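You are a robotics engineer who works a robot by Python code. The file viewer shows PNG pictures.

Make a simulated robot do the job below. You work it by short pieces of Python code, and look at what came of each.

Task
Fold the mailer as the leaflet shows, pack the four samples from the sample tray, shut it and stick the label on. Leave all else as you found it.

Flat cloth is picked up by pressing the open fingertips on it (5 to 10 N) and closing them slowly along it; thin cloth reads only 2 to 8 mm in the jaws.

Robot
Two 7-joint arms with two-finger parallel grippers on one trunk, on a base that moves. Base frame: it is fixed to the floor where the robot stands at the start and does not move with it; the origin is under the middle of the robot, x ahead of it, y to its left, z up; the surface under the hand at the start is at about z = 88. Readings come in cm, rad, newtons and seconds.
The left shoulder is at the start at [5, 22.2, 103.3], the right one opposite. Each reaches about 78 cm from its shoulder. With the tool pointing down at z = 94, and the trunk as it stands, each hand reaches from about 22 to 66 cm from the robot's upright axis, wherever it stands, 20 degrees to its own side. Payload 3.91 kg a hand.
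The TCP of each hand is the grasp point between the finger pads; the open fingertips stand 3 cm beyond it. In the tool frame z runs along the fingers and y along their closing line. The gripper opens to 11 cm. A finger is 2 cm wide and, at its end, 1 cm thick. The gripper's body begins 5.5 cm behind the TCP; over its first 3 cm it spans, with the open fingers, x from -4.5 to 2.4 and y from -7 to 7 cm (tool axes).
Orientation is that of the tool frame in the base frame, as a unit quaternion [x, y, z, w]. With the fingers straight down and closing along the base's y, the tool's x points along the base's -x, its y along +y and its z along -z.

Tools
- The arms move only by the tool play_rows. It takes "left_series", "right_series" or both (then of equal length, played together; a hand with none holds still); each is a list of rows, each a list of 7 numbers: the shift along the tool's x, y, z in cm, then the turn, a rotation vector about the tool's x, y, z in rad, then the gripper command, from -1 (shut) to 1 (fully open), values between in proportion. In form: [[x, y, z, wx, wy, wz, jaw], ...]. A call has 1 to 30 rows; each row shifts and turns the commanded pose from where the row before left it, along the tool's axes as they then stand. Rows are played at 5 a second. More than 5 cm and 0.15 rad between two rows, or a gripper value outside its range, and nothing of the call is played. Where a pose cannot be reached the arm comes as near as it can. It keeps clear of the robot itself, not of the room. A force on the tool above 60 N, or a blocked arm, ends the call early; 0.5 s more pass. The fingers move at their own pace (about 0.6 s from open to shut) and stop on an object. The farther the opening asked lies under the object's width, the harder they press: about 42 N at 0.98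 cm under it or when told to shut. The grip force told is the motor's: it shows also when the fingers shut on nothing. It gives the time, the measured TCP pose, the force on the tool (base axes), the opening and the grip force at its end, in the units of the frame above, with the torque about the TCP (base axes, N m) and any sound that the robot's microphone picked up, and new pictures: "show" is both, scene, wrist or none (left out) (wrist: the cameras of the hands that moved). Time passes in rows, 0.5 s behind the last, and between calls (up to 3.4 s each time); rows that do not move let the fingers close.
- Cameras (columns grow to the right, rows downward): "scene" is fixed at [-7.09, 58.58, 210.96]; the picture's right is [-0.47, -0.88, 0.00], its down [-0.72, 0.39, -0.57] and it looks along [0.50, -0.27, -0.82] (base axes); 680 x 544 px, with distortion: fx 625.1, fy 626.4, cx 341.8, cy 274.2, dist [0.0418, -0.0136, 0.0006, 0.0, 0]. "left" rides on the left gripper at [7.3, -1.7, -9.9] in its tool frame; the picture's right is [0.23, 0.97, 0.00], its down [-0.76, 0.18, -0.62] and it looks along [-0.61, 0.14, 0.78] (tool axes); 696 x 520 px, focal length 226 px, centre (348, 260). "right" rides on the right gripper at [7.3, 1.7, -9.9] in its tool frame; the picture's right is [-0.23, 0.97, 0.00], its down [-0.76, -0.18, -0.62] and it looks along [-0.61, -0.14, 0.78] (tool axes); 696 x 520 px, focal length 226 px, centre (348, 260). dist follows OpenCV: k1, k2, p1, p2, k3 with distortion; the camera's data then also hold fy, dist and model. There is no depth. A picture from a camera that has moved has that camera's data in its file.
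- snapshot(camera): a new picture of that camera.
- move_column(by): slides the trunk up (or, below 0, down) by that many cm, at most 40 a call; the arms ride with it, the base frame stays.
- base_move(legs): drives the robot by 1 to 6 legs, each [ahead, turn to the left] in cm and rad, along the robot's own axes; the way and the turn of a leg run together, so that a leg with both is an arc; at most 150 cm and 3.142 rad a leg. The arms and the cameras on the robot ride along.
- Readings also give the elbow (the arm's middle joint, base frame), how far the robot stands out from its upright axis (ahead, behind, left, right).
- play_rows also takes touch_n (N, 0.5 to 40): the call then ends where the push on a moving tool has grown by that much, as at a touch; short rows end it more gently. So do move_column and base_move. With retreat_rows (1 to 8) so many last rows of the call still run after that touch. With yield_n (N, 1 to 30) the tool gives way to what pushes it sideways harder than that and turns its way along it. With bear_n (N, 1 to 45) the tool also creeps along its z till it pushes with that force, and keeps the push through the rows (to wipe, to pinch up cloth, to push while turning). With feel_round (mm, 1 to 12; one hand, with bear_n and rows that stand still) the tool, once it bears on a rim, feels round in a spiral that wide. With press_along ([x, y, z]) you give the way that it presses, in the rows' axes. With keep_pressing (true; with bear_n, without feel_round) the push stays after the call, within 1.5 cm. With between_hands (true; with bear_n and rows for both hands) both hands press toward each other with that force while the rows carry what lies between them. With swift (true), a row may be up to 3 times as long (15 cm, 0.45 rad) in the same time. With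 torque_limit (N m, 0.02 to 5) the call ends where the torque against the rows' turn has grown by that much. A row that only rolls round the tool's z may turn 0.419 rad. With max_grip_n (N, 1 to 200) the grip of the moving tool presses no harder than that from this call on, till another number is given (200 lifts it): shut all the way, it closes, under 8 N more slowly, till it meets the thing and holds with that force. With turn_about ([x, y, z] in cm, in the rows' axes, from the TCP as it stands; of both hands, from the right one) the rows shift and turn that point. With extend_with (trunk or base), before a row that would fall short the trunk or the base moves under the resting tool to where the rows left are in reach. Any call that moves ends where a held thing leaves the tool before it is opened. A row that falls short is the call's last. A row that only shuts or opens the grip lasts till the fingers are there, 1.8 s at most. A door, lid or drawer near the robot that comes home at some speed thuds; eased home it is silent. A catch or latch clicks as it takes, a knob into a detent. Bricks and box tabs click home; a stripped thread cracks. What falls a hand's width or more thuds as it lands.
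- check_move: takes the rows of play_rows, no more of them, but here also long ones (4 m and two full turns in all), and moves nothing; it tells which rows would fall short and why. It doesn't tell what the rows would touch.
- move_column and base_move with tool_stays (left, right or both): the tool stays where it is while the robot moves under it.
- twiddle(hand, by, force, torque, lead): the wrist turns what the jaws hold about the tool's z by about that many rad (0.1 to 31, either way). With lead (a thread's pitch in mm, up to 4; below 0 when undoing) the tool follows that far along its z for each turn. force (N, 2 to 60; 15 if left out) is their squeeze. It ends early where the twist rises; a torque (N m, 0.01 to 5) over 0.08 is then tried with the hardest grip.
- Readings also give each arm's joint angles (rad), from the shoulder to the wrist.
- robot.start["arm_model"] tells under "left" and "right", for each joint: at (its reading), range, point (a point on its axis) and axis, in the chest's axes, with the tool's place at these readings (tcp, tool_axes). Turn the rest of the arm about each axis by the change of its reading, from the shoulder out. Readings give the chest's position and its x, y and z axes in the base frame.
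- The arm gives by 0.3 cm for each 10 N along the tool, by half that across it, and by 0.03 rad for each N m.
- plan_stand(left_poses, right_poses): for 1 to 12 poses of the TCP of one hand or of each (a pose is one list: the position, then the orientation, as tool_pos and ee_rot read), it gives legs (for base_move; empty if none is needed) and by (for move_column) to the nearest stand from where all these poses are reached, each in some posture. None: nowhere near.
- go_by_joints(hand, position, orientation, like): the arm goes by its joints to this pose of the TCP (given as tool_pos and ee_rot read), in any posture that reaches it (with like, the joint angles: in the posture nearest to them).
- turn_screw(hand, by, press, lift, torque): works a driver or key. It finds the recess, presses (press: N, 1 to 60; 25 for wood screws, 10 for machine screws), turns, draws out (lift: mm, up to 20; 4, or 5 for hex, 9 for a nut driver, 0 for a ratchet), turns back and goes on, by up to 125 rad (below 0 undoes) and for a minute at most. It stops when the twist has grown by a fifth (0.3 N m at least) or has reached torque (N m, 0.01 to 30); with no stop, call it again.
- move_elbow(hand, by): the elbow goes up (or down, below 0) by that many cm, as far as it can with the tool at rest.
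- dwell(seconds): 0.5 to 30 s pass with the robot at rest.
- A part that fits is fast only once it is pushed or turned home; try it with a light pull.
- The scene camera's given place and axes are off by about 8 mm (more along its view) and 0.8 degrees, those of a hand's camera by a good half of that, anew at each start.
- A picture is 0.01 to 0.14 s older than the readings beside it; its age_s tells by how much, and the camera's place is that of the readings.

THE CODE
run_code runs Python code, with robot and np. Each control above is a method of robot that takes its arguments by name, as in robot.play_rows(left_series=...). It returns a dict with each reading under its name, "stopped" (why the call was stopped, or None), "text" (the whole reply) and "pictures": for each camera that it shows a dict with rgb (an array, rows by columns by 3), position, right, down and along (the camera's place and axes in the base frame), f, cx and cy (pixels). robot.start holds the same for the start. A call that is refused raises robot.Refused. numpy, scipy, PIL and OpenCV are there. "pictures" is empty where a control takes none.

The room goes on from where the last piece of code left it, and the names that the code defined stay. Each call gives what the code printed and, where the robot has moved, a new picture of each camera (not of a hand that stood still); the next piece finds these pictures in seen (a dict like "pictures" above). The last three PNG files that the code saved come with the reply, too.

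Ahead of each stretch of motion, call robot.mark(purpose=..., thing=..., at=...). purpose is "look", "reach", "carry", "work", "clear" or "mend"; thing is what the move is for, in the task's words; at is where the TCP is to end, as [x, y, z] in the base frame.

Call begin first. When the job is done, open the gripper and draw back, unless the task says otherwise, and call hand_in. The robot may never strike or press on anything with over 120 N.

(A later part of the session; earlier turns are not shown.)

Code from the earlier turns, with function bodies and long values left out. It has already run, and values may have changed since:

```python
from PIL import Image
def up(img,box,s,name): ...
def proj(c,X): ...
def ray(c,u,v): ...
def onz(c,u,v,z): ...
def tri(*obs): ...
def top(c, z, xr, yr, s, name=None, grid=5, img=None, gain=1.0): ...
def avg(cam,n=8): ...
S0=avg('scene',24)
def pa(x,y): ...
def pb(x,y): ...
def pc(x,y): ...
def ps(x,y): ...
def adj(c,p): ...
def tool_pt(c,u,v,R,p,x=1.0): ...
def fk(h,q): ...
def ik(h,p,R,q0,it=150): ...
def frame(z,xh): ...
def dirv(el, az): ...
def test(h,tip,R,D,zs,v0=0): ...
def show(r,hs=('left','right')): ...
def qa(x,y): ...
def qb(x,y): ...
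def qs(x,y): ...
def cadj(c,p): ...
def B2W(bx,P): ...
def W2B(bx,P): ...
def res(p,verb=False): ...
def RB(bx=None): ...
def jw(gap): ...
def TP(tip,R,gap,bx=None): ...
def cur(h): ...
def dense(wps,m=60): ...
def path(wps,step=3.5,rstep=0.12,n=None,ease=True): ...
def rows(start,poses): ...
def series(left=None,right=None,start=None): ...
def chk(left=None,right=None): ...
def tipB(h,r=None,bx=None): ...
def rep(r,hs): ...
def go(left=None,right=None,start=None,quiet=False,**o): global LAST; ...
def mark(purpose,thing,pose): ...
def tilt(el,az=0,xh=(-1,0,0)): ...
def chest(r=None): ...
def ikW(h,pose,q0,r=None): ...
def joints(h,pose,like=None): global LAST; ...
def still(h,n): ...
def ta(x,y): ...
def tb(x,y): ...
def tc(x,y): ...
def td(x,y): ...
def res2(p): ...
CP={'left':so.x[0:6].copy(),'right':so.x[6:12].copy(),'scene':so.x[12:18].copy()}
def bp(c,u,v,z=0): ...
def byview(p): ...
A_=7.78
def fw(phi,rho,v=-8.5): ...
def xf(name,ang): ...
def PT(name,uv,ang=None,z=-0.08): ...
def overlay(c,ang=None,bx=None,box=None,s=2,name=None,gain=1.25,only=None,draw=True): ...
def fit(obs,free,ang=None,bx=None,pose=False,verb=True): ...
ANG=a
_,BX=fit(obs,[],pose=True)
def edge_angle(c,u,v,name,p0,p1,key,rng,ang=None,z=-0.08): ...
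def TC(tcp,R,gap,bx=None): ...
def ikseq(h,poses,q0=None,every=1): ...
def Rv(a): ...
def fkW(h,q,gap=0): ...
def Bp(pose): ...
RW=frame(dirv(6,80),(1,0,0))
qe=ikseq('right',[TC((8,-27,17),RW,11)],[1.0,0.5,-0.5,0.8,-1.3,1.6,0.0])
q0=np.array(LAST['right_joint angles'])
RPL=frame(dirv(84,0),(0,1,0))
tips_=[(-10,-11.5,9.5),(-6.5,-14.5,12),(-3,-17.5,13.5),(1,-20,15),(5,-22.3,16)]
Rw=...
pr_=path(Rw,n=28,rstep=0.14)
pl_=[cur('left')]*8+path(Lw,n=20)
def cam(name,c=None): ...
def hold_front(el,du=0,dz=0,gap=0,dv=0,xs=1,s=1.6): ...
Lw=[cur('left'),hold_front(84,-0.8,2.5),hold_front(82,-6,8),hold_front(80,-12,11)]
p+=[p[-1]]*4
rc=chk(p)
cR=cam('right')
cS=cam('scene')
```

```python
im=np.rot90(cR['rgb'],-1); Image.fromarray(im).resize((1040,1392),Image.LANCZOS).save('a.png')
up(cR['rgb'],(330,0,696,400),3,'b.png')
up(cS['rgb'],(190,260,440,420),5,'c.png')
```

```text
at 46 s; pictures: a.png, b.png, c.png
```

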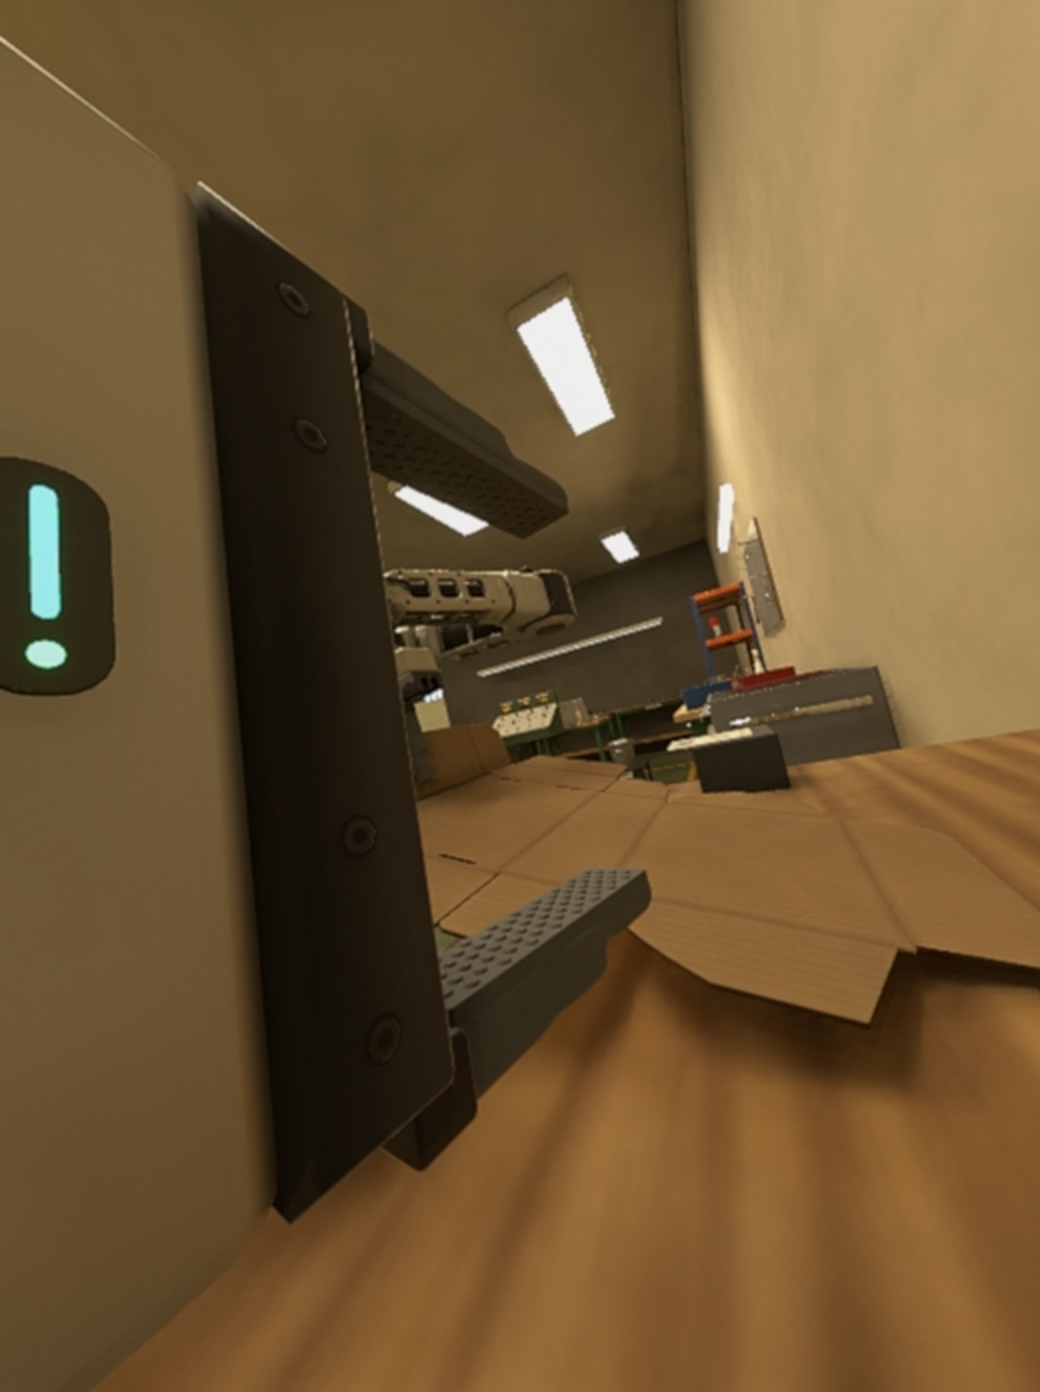

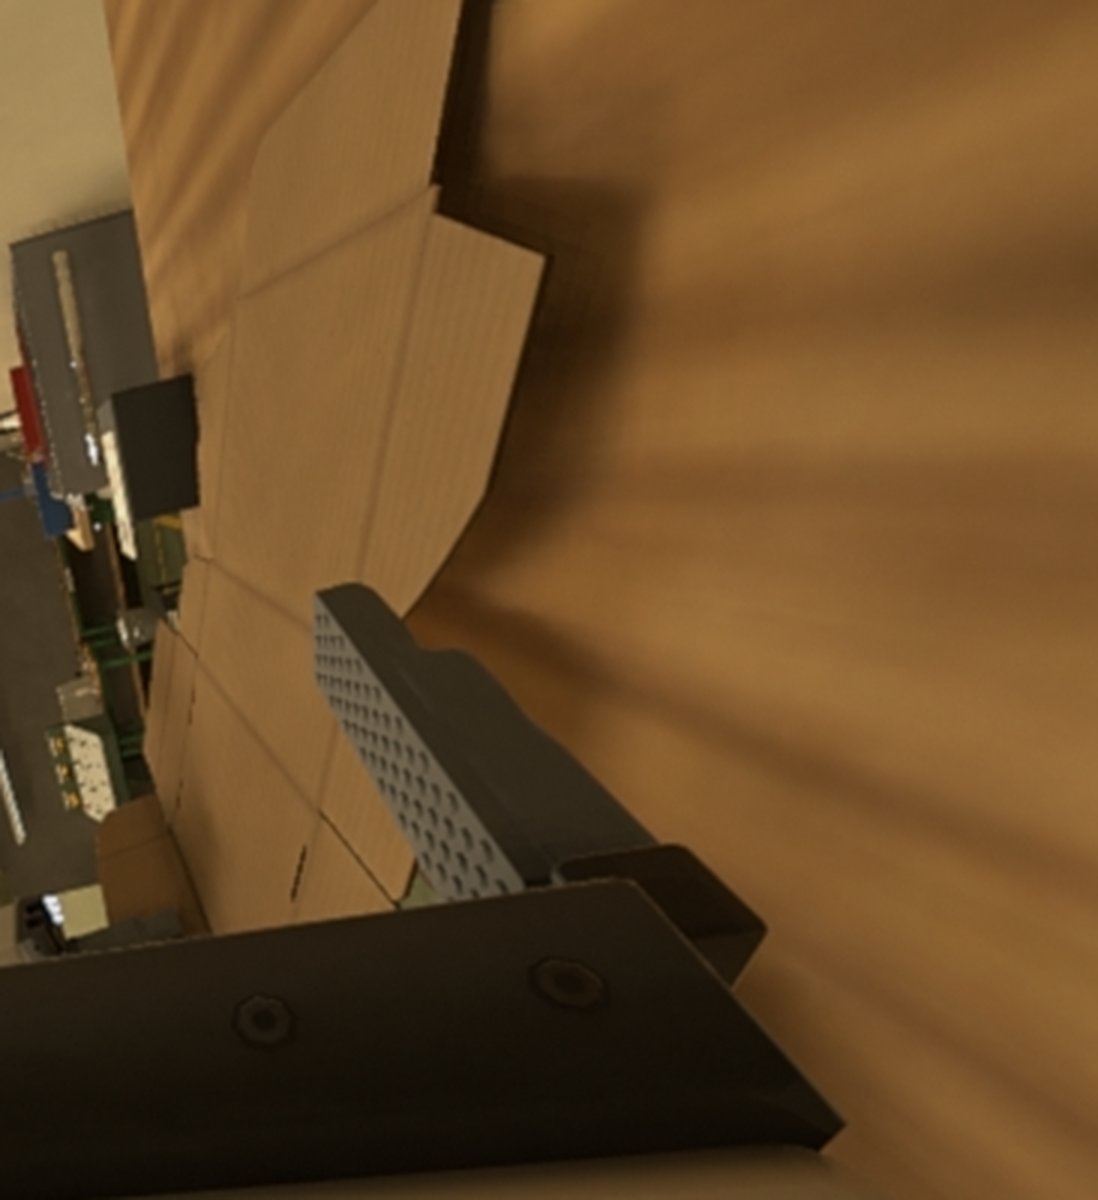

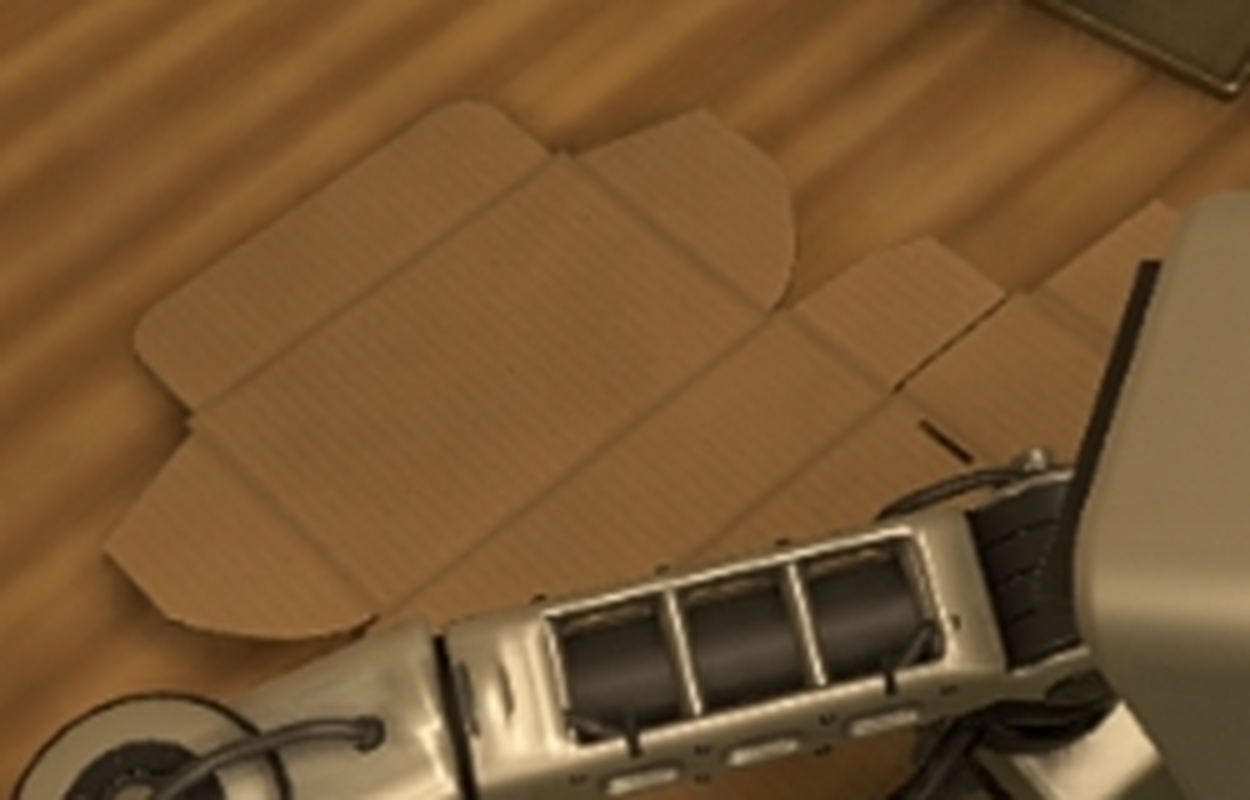

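```python
for n,a,b in[('wing far',(545,258),(705,108)),('wing mid',(487,492),(775,170)),('tuck R',(437,185),(555,150)),('baseBR',(320,808),(895,392)),('wing0 L',(212,558),(372,617)),('tuck L',(240,298),(190,415)),('earBR',(400,903),(1005,295))]:
    X,e=tri((cR,330+a[0]/3,a[1]/3),(cS,190+b[0]/5,260+b[1]/5)); print(n,W2B(BX,X),e)
cs=cam('scene',S0)
for n,q in[('tray near-left',(353.3,237)),('tray near',(436,278)),('tray far',(430,139.5)),('tray far right',(507.5,171))]: print(n,W2B(BX,onz(cs,*q,89.0)))
```

```text
wing far [ 14.03 -17.09   1.99] [array([0.4, 0.8]), array([-0.2, -0.2])]
wing mid [  8.69 -16.81   2.98] [array([-0. , -0.1]), array([0., 0.])]
tuck R [ 17.1  -10.55   1.24] [array([-0.4, -0.9]), array([0.2, 0.3])]
baseBR [ -4.68 -11.53   6.41] [array([0.3, 0.7]), array([-0.4, -0.1])]
wing0 L [ 2.5  11.13  4.52] [array([-0.1, -0.2]), array([0.2, 0.1])]
tuck L [17.04 10.51  1.15] [array([-0. , -0.1]), array([0., 0.])]
earBR [ -4.45 -18.55   6.39] [array([-0.2, -0.6]), array([0.3, 0. ])]
tray near-left [ 21.2  -30.84   0.56]
tray near [ -1.14 -37.37   0.56]
tray far [ 32.85 -70.8    0.56]
tray far right [ 10.43 -77.77   0.56]
at 46 s; pictures: none, as the robot has not moved
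```

```python
B0=BX.copy()
Rw=[cur('right'),TC((8.2,-23,10),RW,11),TC((8.4,-21,7.4),RW,11),TC((9.0,-17,7.3),RW,11),TC((9.6,-12.9,7.3),RW,11)]
p=path(Rw,step=2.0)
mark('reach','right wing of the lid',p[-1])
rc=chk(None,p)
if 'every row' in rc['text']: r=go(right=p)
```

```text
12 rows: every row is in reach
t 49.3 stopped: None
  right tipB [10.14 -9.9   7.2 ] z [ 0.17  0.98 -0.11] x [ 0.99 -0.17  0.02] F_B [-1.09  0.16  0.2 ] gap 10.87 g 0.0 q [ 1.11  0.56 -1.46  0.83 -0.15  1.13 -0.37]
  extra {"right joints allow a turn about the tool's z of": [3.665, -2.793]}
at 49 s; pictures: scene, right
```

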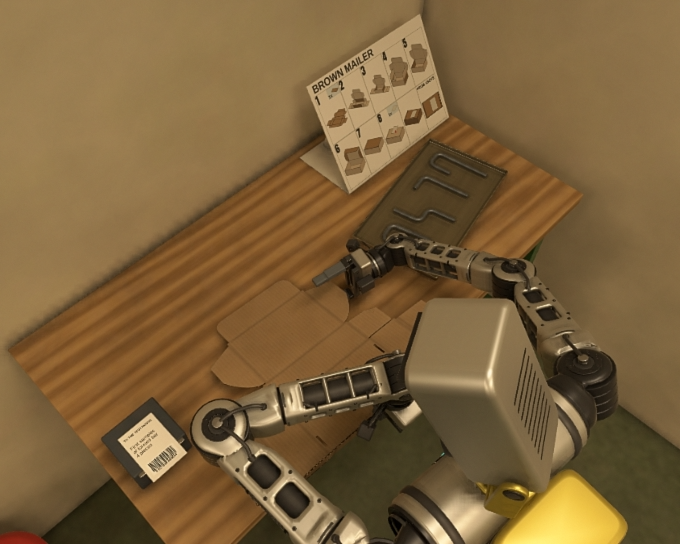

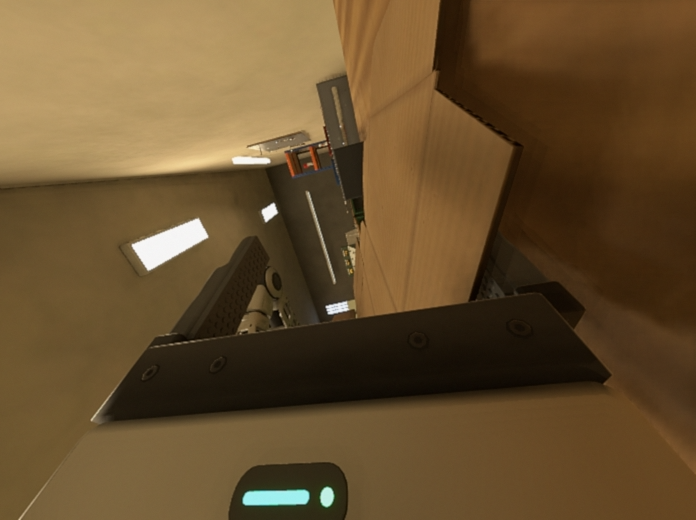

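```python
RW0=frame(dirv(0,80),(1,0,0))
Rw=[(cur('right')[0],cur('right')[1],1.0),TC((9.9,-13.1,8.0),Rv(2)@frame(dirv(3,80),(1,0,0)),6),TC((9.8,-13.2,8.9),Rv(17.5)@RW0,1.3)]
Lw=[cur('left'),hold_front(77,-11.6,5.5),hold_front(72,-11.0,-0.7)]
pr_=path(Rw,n=13); pl_=path(Lw,n=13)
# close the jaws evenly over the rows
pr_=[(a,b,jw(g)) for (a,b,_),g in zip(pr_,np.linspace(10.3,1.3,13))]
mark('carry','mailer blank (front down, lid up)',pl_[-1])
rc=chk(pl_,pr_)
if 'every row' in rc['text']: r=go(pl_,pr_)
cR=cam('right');cL=cam('left');cS=cam('scene')
```

```text
13 rows: every row is in reach
t 52.3 stopped: None
  left tipB [-19.26   0.     0.9 ] z [ 0.31  0.   -0.95] x [0. 1. 0.] F_B [ 0.12  0.07 -0.1 ] gap 0.26 g 42.1 q [ 1.45  0.17 -1.87  2.23  1.01 -1.57  0.59]
  right tipB [ 10.39 -10.11   8.96] z [0.17 0.98 0.05] x [ 0.94 -0.18  0.29] F_B [ 0.05 -0.22 -0.8 ] gap 1.36 g 0.6 q [ 1.05  0.51 -1.35  0.73 -0.09  1.25 -0.7 ]
  extra {"left joints allow a turn about the tool's z of": [4.014, -2.793], "right joints allow a turn about the tool's z of": [4.014, -2.443]}
at 52 s; pictures: scene, right, left
```

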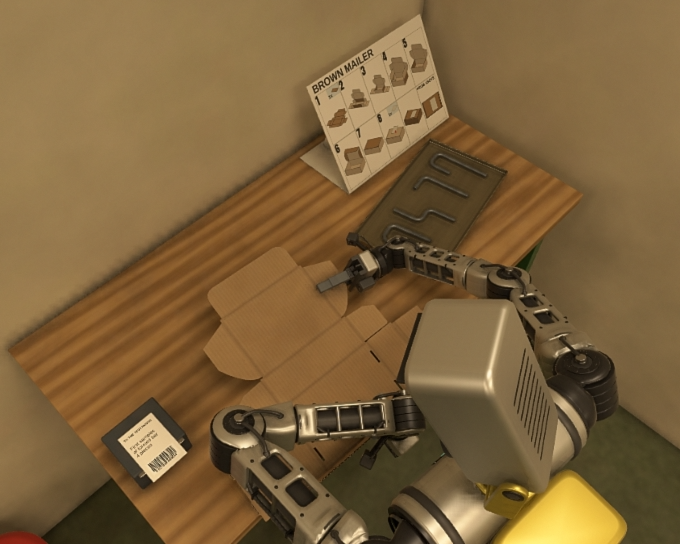

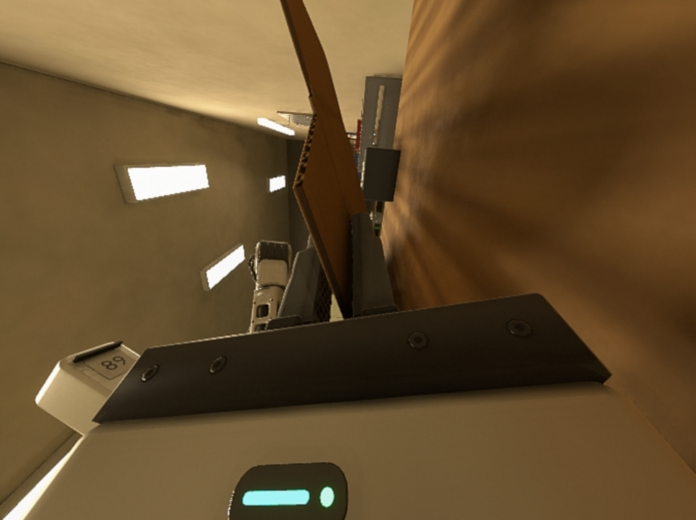

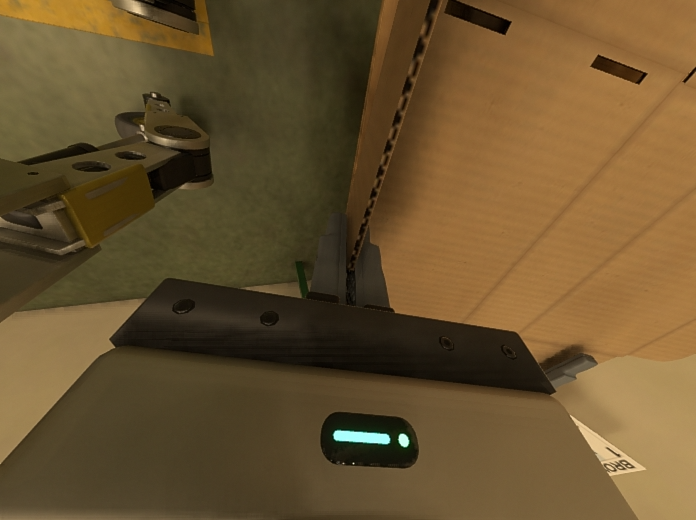

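```python
def RL(el): return frame(dirv(el,0),(0,1,0))
Lw=[cur('left'),TP((-18.9,0,1.5),RL(76),8),TP((-17.8,0,2.4),RL(84),11),TP((-16.7,0,3.0),RL(92),11)]
p1=path(Lw,n=7); p1=[(a,b,jw(g)) for (a,b,_),g in zip(p1,[3.5,7,10,11,11,11,11])]
p2=path([p1[-1],TP((-16.7,0,0.55),RL(92),11)],n=7)
UB=-3.25
def lidpose(lam,rad=14.7,gap=1.3,v=-13.2,ub=None):
    ub=UB if ub is None else ub; l=np.radians(lam); off=gap/2-0.25
    return TC((ub+(rad-0.5)*np.cos(l)-off*np.sin(l),v,(rad-0.5)*np.sin(l)+off*np.cos(l)),Rv(lam)@RW0,gap)
pr_=[cur('right')]*7+path([cur('right'),lidpose(34)],n=7)
mark('work','back wall of the mailer (press the base flat)',p2[-1])
rc=chk(p1+p2,pr_)
if 'every row' in rc['text']: r=go(p1+p2,pr_)
cR=cam('right');cL=cam('left');cS=cam('scene')
```

```text
14 rows: every row is in reach
t 55.5 stopped: None
  left tipB [-16.55   0.02   0.81] z [-0.02 -0.   -1.  ] x [ 0.  1. -0.] F_B [-0.34  0.29  7.1 ] gap 10.98 g 0.1 q [ 1.42  0.29 -1.73  1.98  1.37 -1.44  0.17]
  right tipB [  8.7  -10.25   8.56] z [0.15 0.98 0.1 ] x [ 0.82 -0.18  0.55] F_B [ 2.14 -0.1  -1.7 ] gap 1.39 g 1.0 q [ 0.99  0.53 -1.28  0.78 -0.12  1.28 -1.  ]
  extra {"left joints allow a turn about the tool's z of": [3.142, -2.967], "right joints allow a turn about the tool's z of": [4.363, -2.094]}
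at 55 s; pictures: scene, right, left
```

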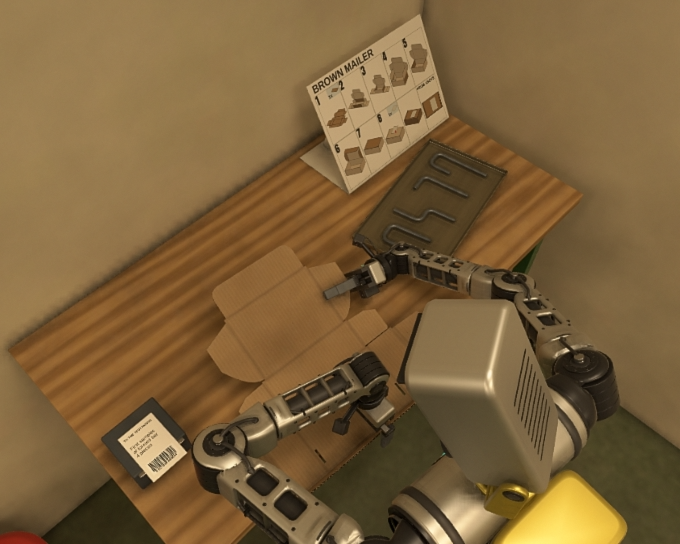

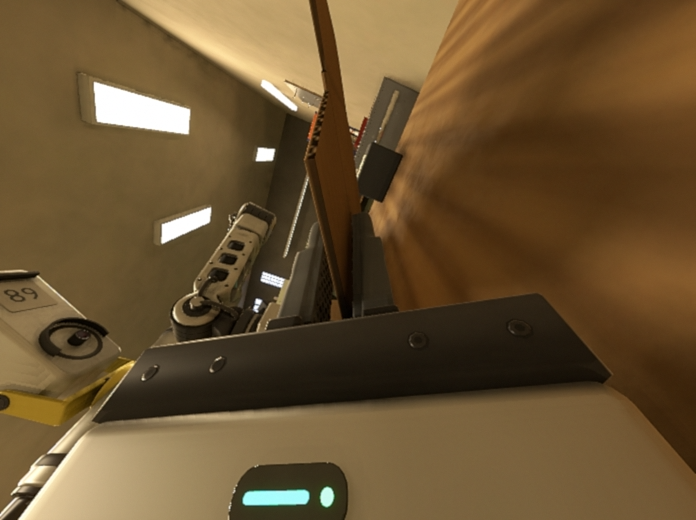

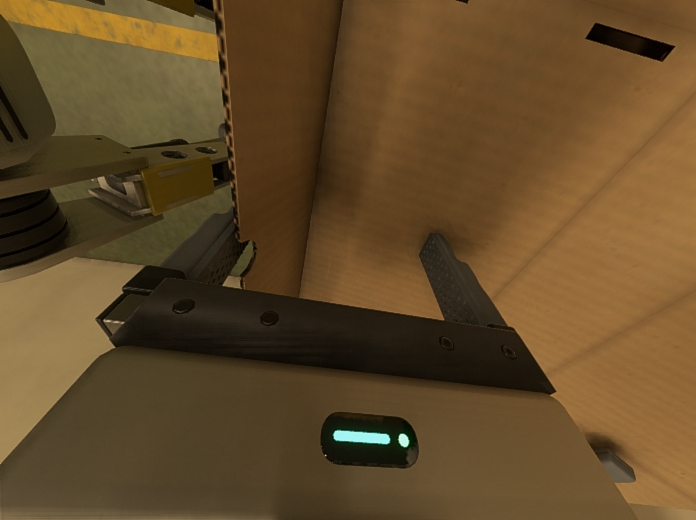

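```python
mark('work','base panel of the mailer (hold it down)',TP((-16.6,0,0),RL(92),11))
r=go(left=still('left',6),bear_n=22,keep_pressing=True)
print(r['right_contact_force'])
BX=B0.copy(); BX[:3]=B2W(B0,(-11.0,0,0)); ANG.update(front=84,back=34)
cR=cam('right');cL=cam('left');cS=cam('scene')
overlay(cL,s=2,name='a.png'); overlay(cS,box=(190,230,440,490),s=4,name='b.png'); overlay(cR,s=2,name='c.png');
```

```text
t 56.9 stopped: None
  left tipB [-16.32  -0.06  -0.24] z [ 0. -0. -1.] x [ 0.  1. -0.] F_B [ 0.02  4.   17.5 ] gap 10.98 g 0.1 q [ 1.4   0.28 -1.75  1.97  1.33 -1.43  0.18]
  extra {'left_mean force': [-0.38, 1.8, 13.14], 'left_still pressing with': 22, 'right_mean force': [0.24, 0.48, -2.78], "left joints allow a turn about the tool's z of": [3.142, -3.142]}
[-0.1, -0.6, -2.3]
at 57 s; pictures: scene, left, a.png, b.png, c.png
```

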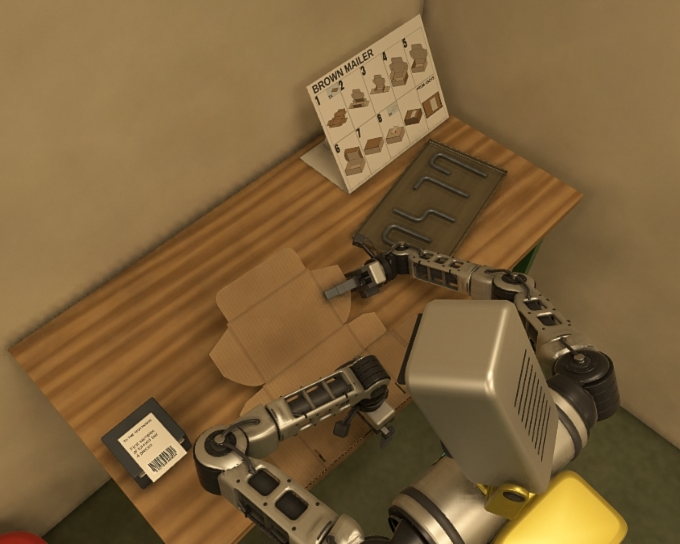

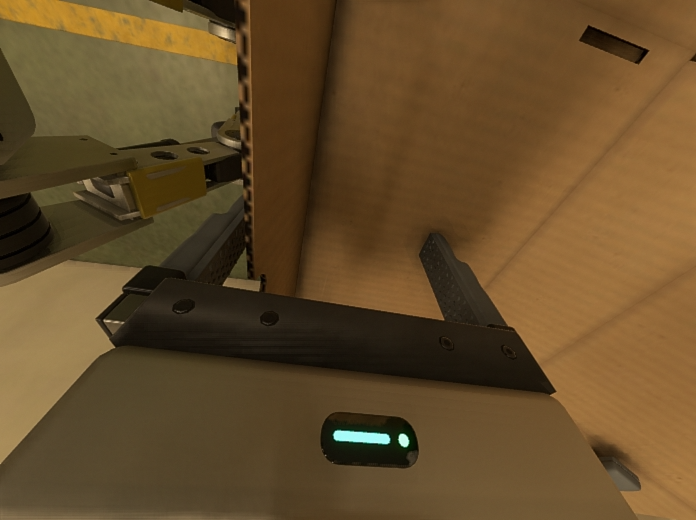

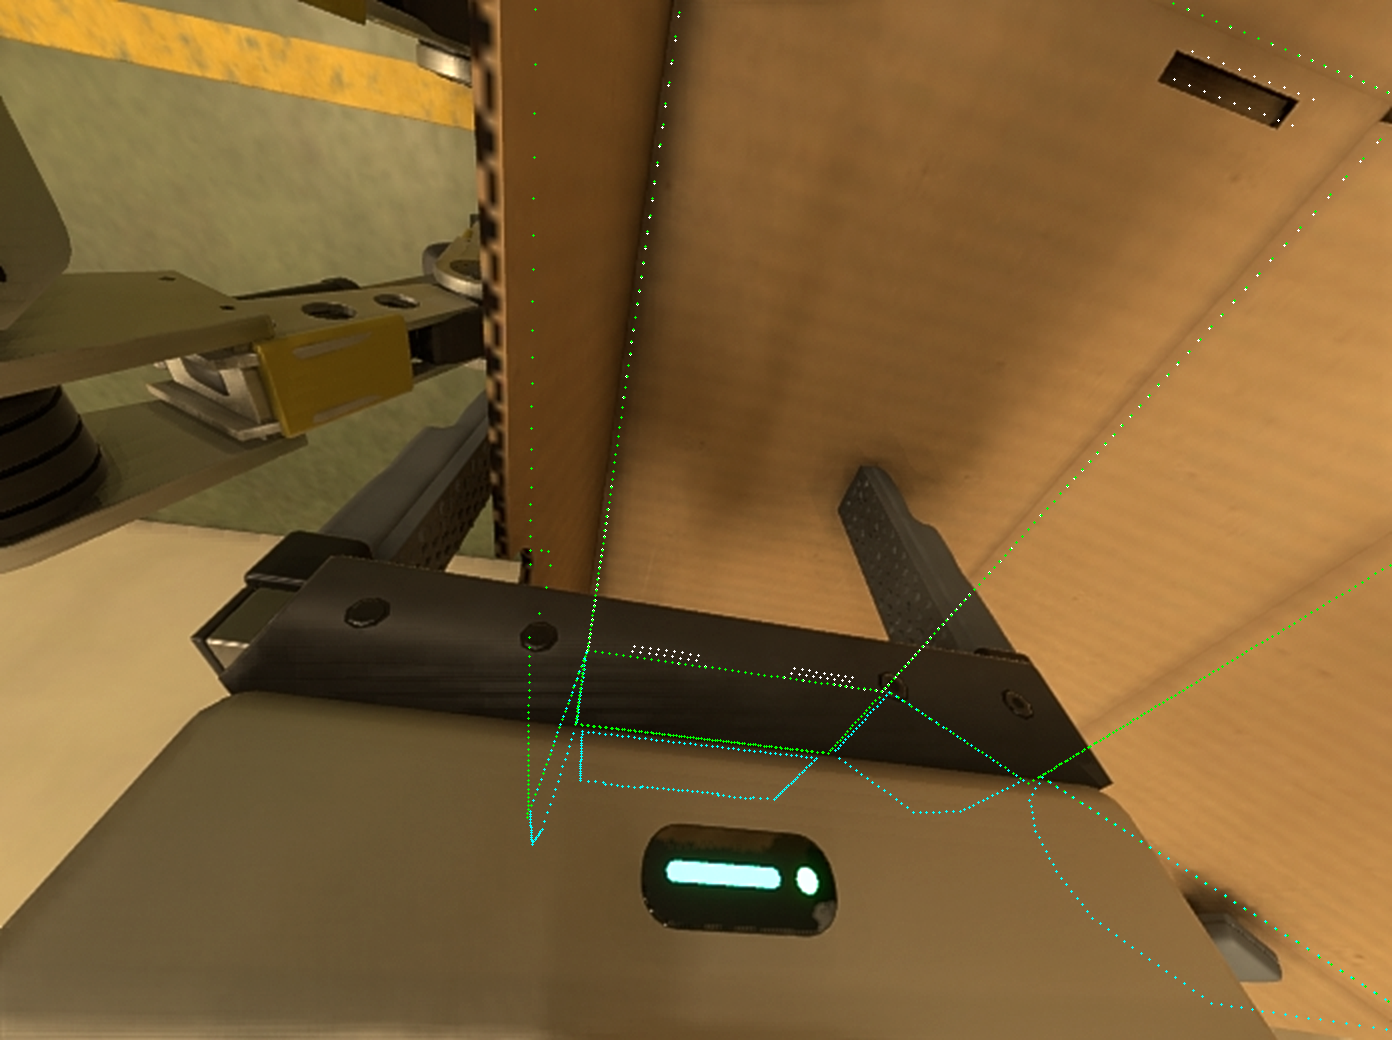

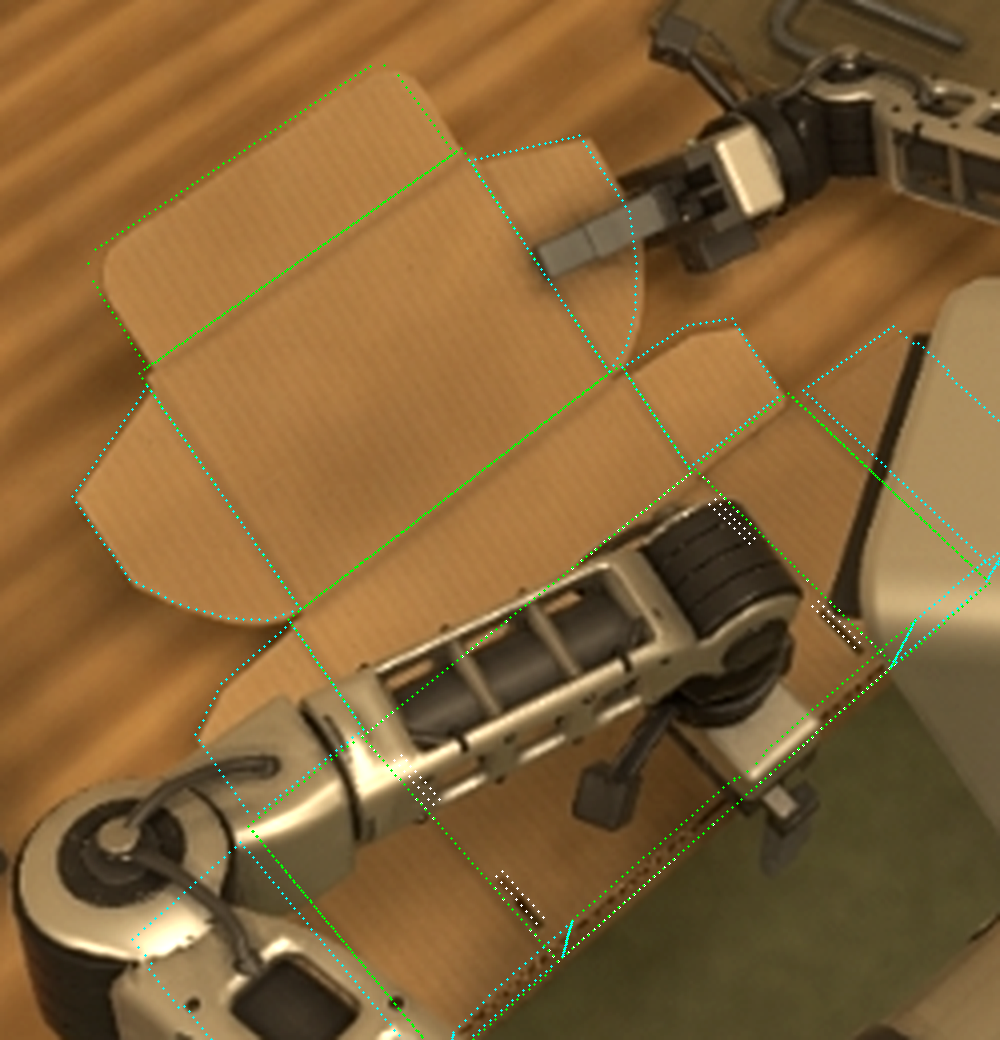

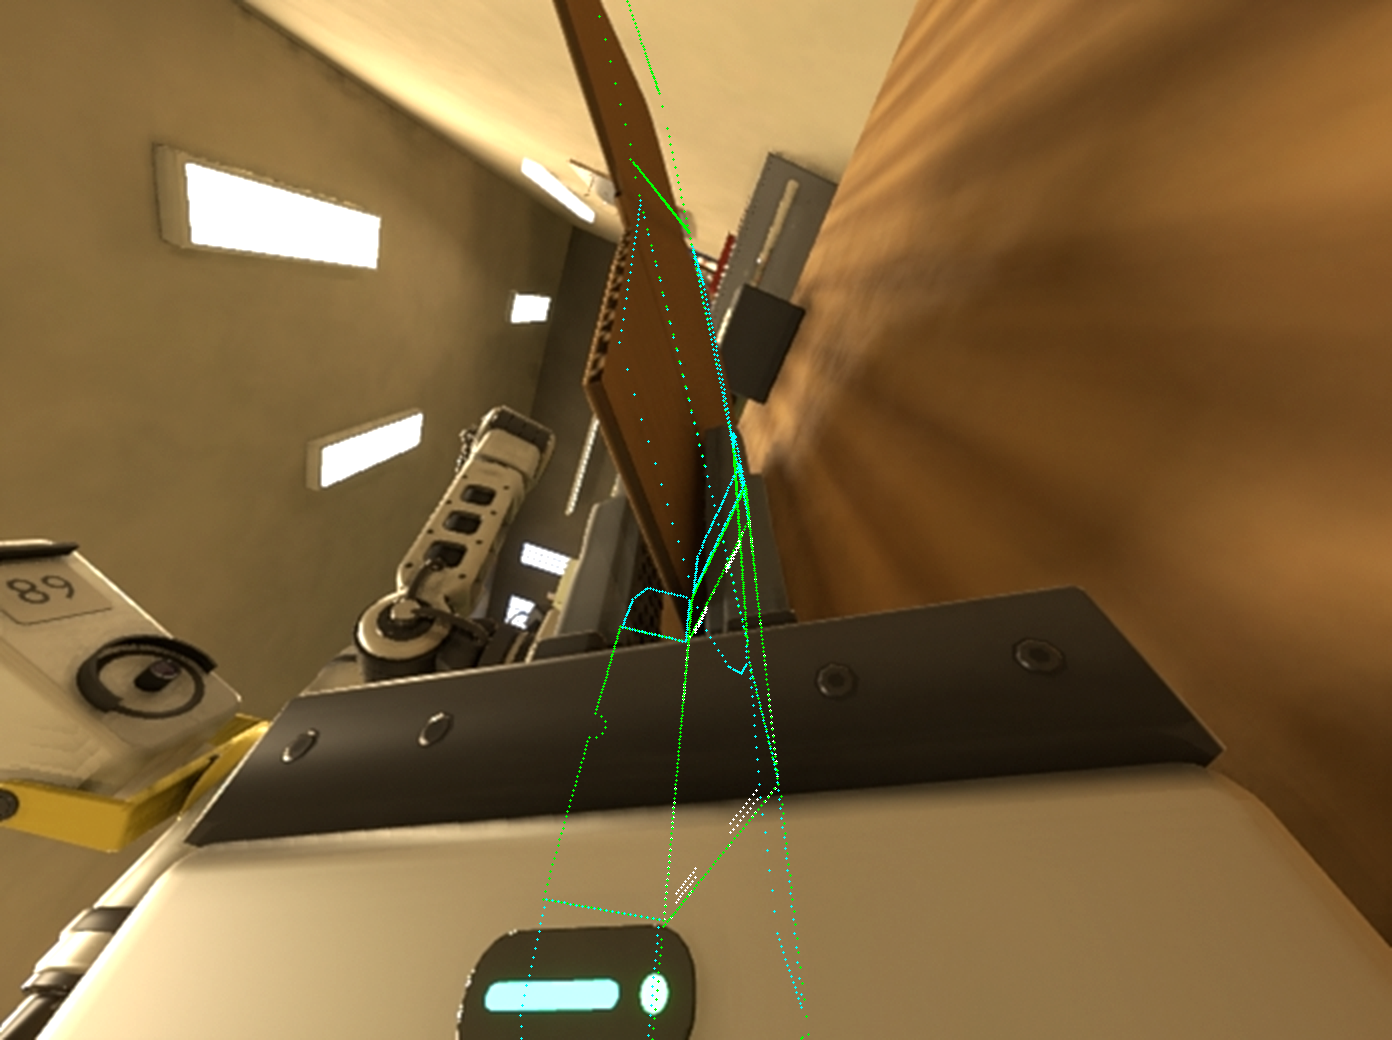

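```python
obs=[(cL,1167/2,66/2,'base',(2.5,11.19)),(cL,1288/2,114/2,'base',(5.65,11.19)),(cS,190+858/4,230+648/4,'base',(-5.65,-11.19)),(cS,190+818/4,230+606/4,'base',(-2.5,-11.19)),(cS,190+538/4,230+922/4,'base',(-5.65,11.19)),(cS,190+697/4,230+474/4,'base',(7.78,-11.7)),
 (cS,190+78/4,230+502/4,'wingL',(26.8,17.05)),(cS,190+590/4,230+138/4,'wingR',(26.8,-17.05)),(cS,190+295/4,230+620/4,'back',(15.08,11.2)),(cS,190+622/4,230+372/4,'back',(15.08,-11.2))]
ANG,BX=fit(obs,['back','lid'],pose=True)
print('front',[edge_angle(cL,u,v,'front',(-15.04,-11),(-15.04,11),'front',(60,110),z=0) for u,v in((500/2,5),(507/2,540/2))])
UB=A_
print(tipB('right'),Bp(lidpose(35))[0])
Rw=[cur('right')]+[lidpose(l) for l in (45,58,71,84,98)]
p=path(Rw,step=1.8,rstep=0.11); p+=[p[-1]]*2
mark('work','back wall of the mailer',p[-1])
rc=chk(None,p)
if 'every row' in rc['text']: r=go(right=p)
cR=cam('right');cL=cam('left');cS=cam('scene')
ANG.update(back=97)
overlay(cS,box=(190,230,440,490),s=4,name='b.png'); overlay(cL,s=2,name='a.png');
```

```text
{'back': np.float64(32.9), 'lid': np.float64(5.3)} [36.85 31.4  88.44  0.23] deg 13.39 res [[0.3, 0.2], [0.0, -0.4], [1.0, -0.2], [0.7, 0.1], [1.9, 0.5], [0.2, -0.1], [0.6, -0.4], [-0.3, -0.2], [0.8, -0.5], [-0.7, -0.2]]
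front [np.float64(83.25), np.float64(82.5)]
[ 19.94 -10.17   8.56] [ 19.61 -10.25   8.77]
14 rows: every row is in reach
t 59.8 stopped: None
  right tipB [  5.27 -10.31  14.52] z [-0.03  0.98  0.18] x [-0.14 -0.18  0.97] F_B [ 1.97  1.38 -0.4 ] gap 1.38 g 0.5 q [ 0.69  0.91 -1.02  1.56 -0.21  1.13 -2.02]
  extra {'left_mean force': [-0.66, 2.36, 21.07], 'left_still pressing with': 22, 'right_mean force': [1.5, 1.04, -0.27], "right joints allow a turn about the tool's z of": [5.585, -1.571]}
at 60 s; pictures: scene, right, b.png, a.png
```

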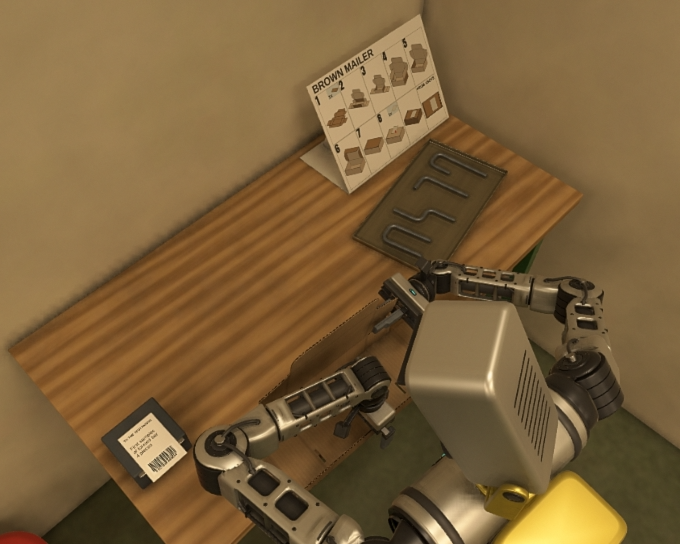

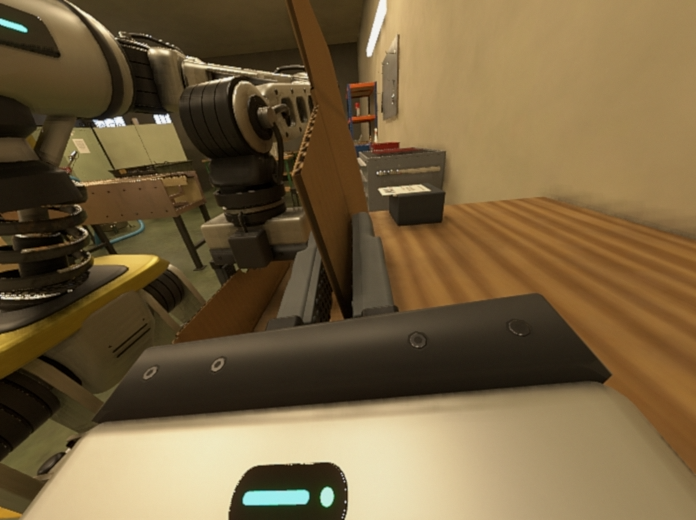

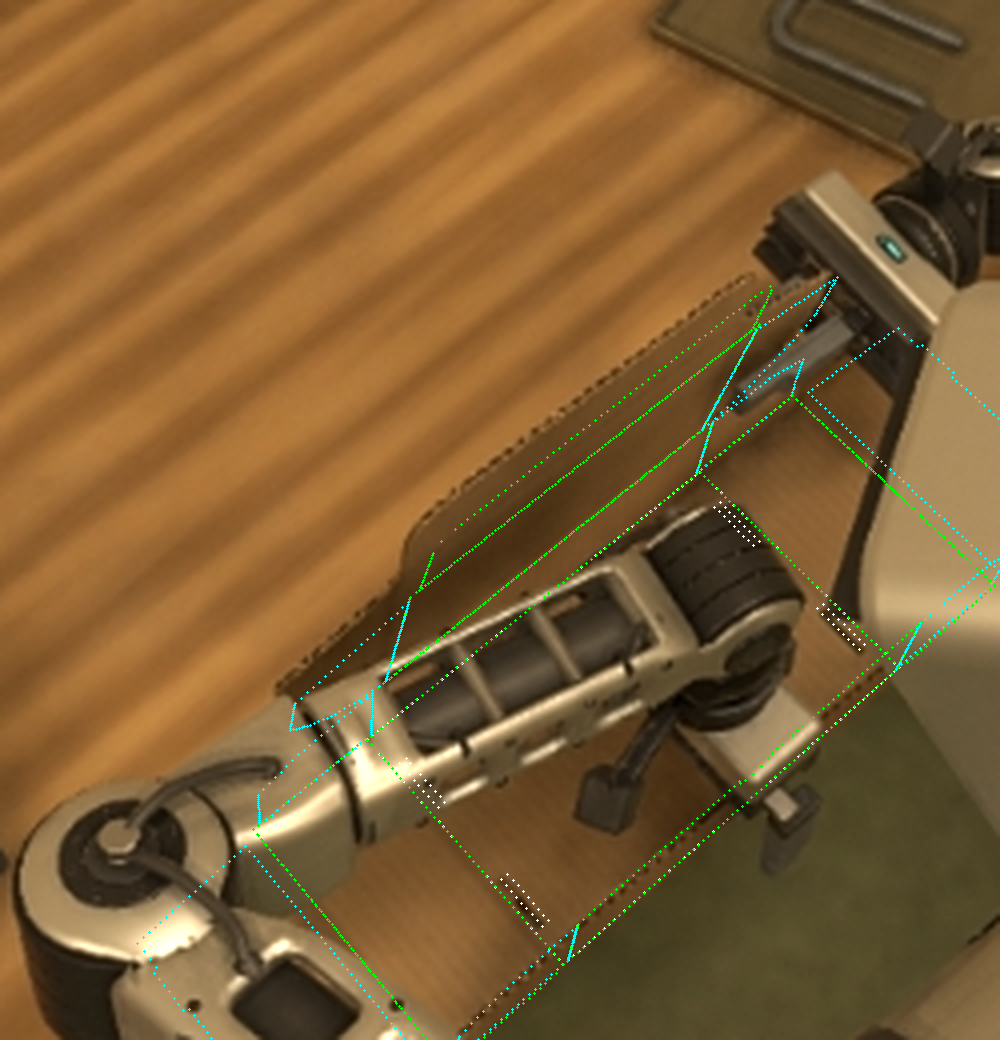

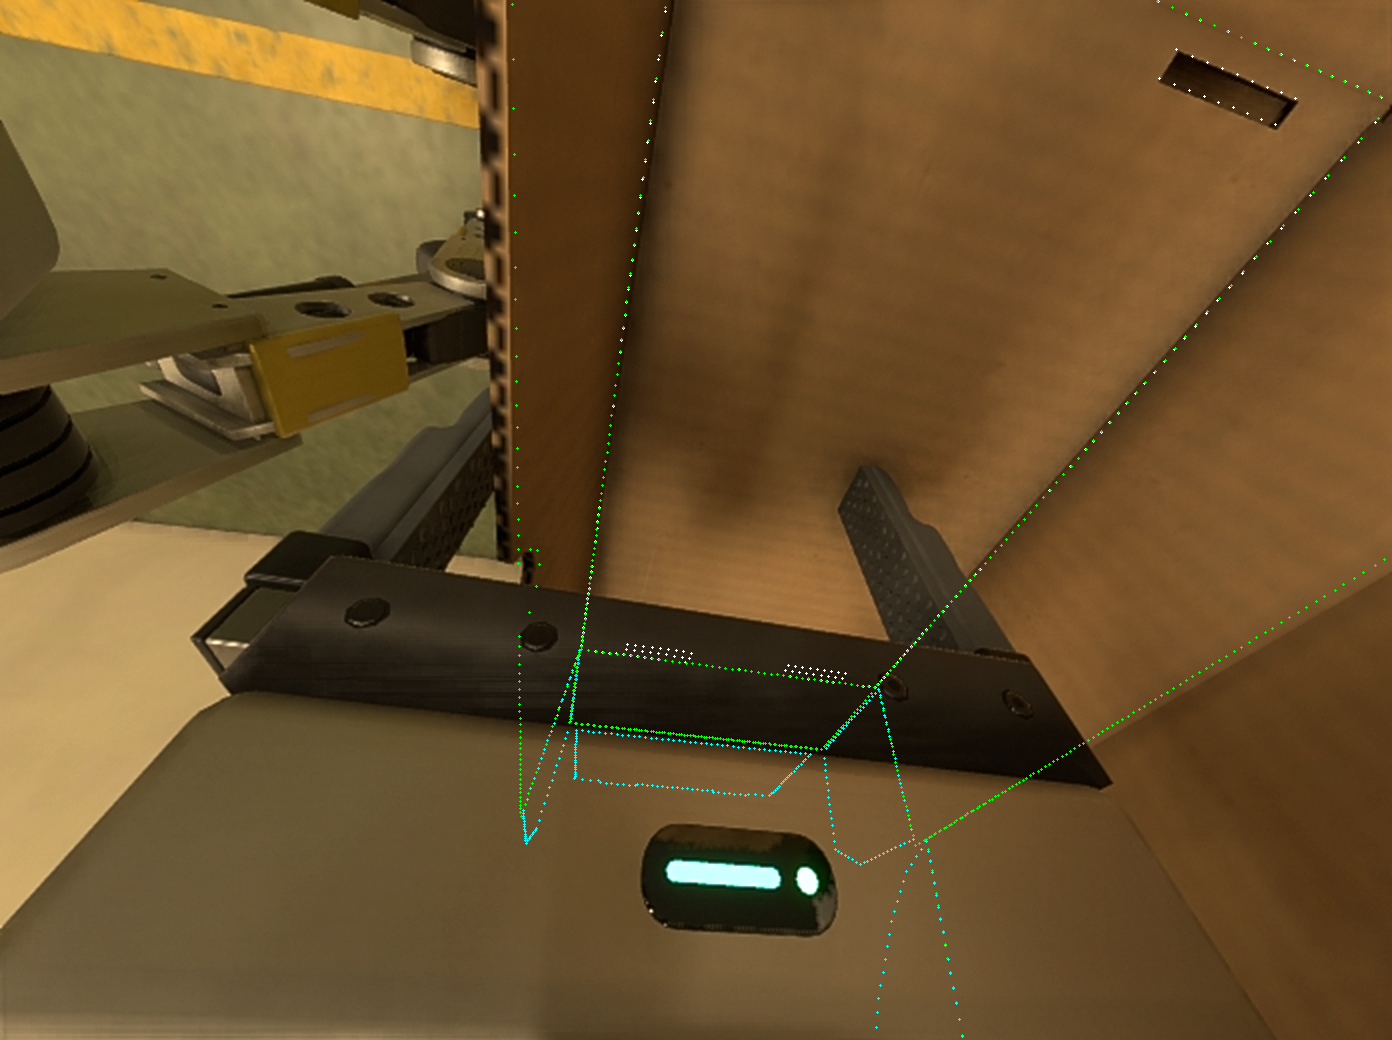

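```python
def pressed(h,n):
    p,R,j=cur(h); return (p+R[:,2]*0.052*n,R,j)
Rw=[cur('right'),lidpose(84,15.5,v=-13.5),lidpose(68,17.5,v=-14.2)]
pr_=path(Rw,n=7)
s0=pressed('left',22)
t0=Bp(cur('left'))[0]
Lw=[s0,TP((t0[0],0.5,1.0),RL(91),11),TP((t0[0],4,2.0),RL(90),11),TP((t0[0],18,2.2),RL(90),11),TP((t0[0]+1.2,22.3,2.2),RL(90),10),TP((1.75,23.5,1.8),RL(90),7.5),TP((1.75,23.5,0.7),RL(90),7.5)]
pl_=[s0]*6+path(Lw,step=3.0)
mark('reach','left side flap of the mailer (hold it down)',pl_[-1])
rc=chk(pl_,pr_)
if 'every row' in rc['text']:
    r=go(pl_,pr_,start={'left':s0})
cR=cam('right');cL=cam('left');cS=cam('scene')
ANG.update(back=66,lid=1,front=83)
overlay(cS,box=(190,230,440,490),s=4,name='b.png'); overlay(cL,s=2,name='a.png');
```

```text
19 rows: every row is in reach
t 64.1 stopped: None
  left tipB [ 1.39 23.71  0.73] z [-0.05 -0.   -1.  ] x [ 0.01  1.   -0.  ] F_B [0.48 0.71 0.2 ] gap 7.53 g 0.1 q [ 1.49  1.04 -1.77  2.04  1.45 -1.36 -0.53]
  right tipB [ 14.12 -11.17  16.28] z [0.06 0.98 0.16] x [ 0.37 -0.17  0.91] F_B [ 0.67  0.66 -0.5 ] gap 1.36 g 0.6 q [ 0.94  0.79 -1.16  1.26 -0.13  1.16 -1.46]
  extra {"left joints allow a turn about the tool's z of": [2.443, -3.491], "right joints allow a turn about the tool's z of": [5.061, -1.92]}
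at 64 s; pictures: scene, right, left, b.png, a.png
```

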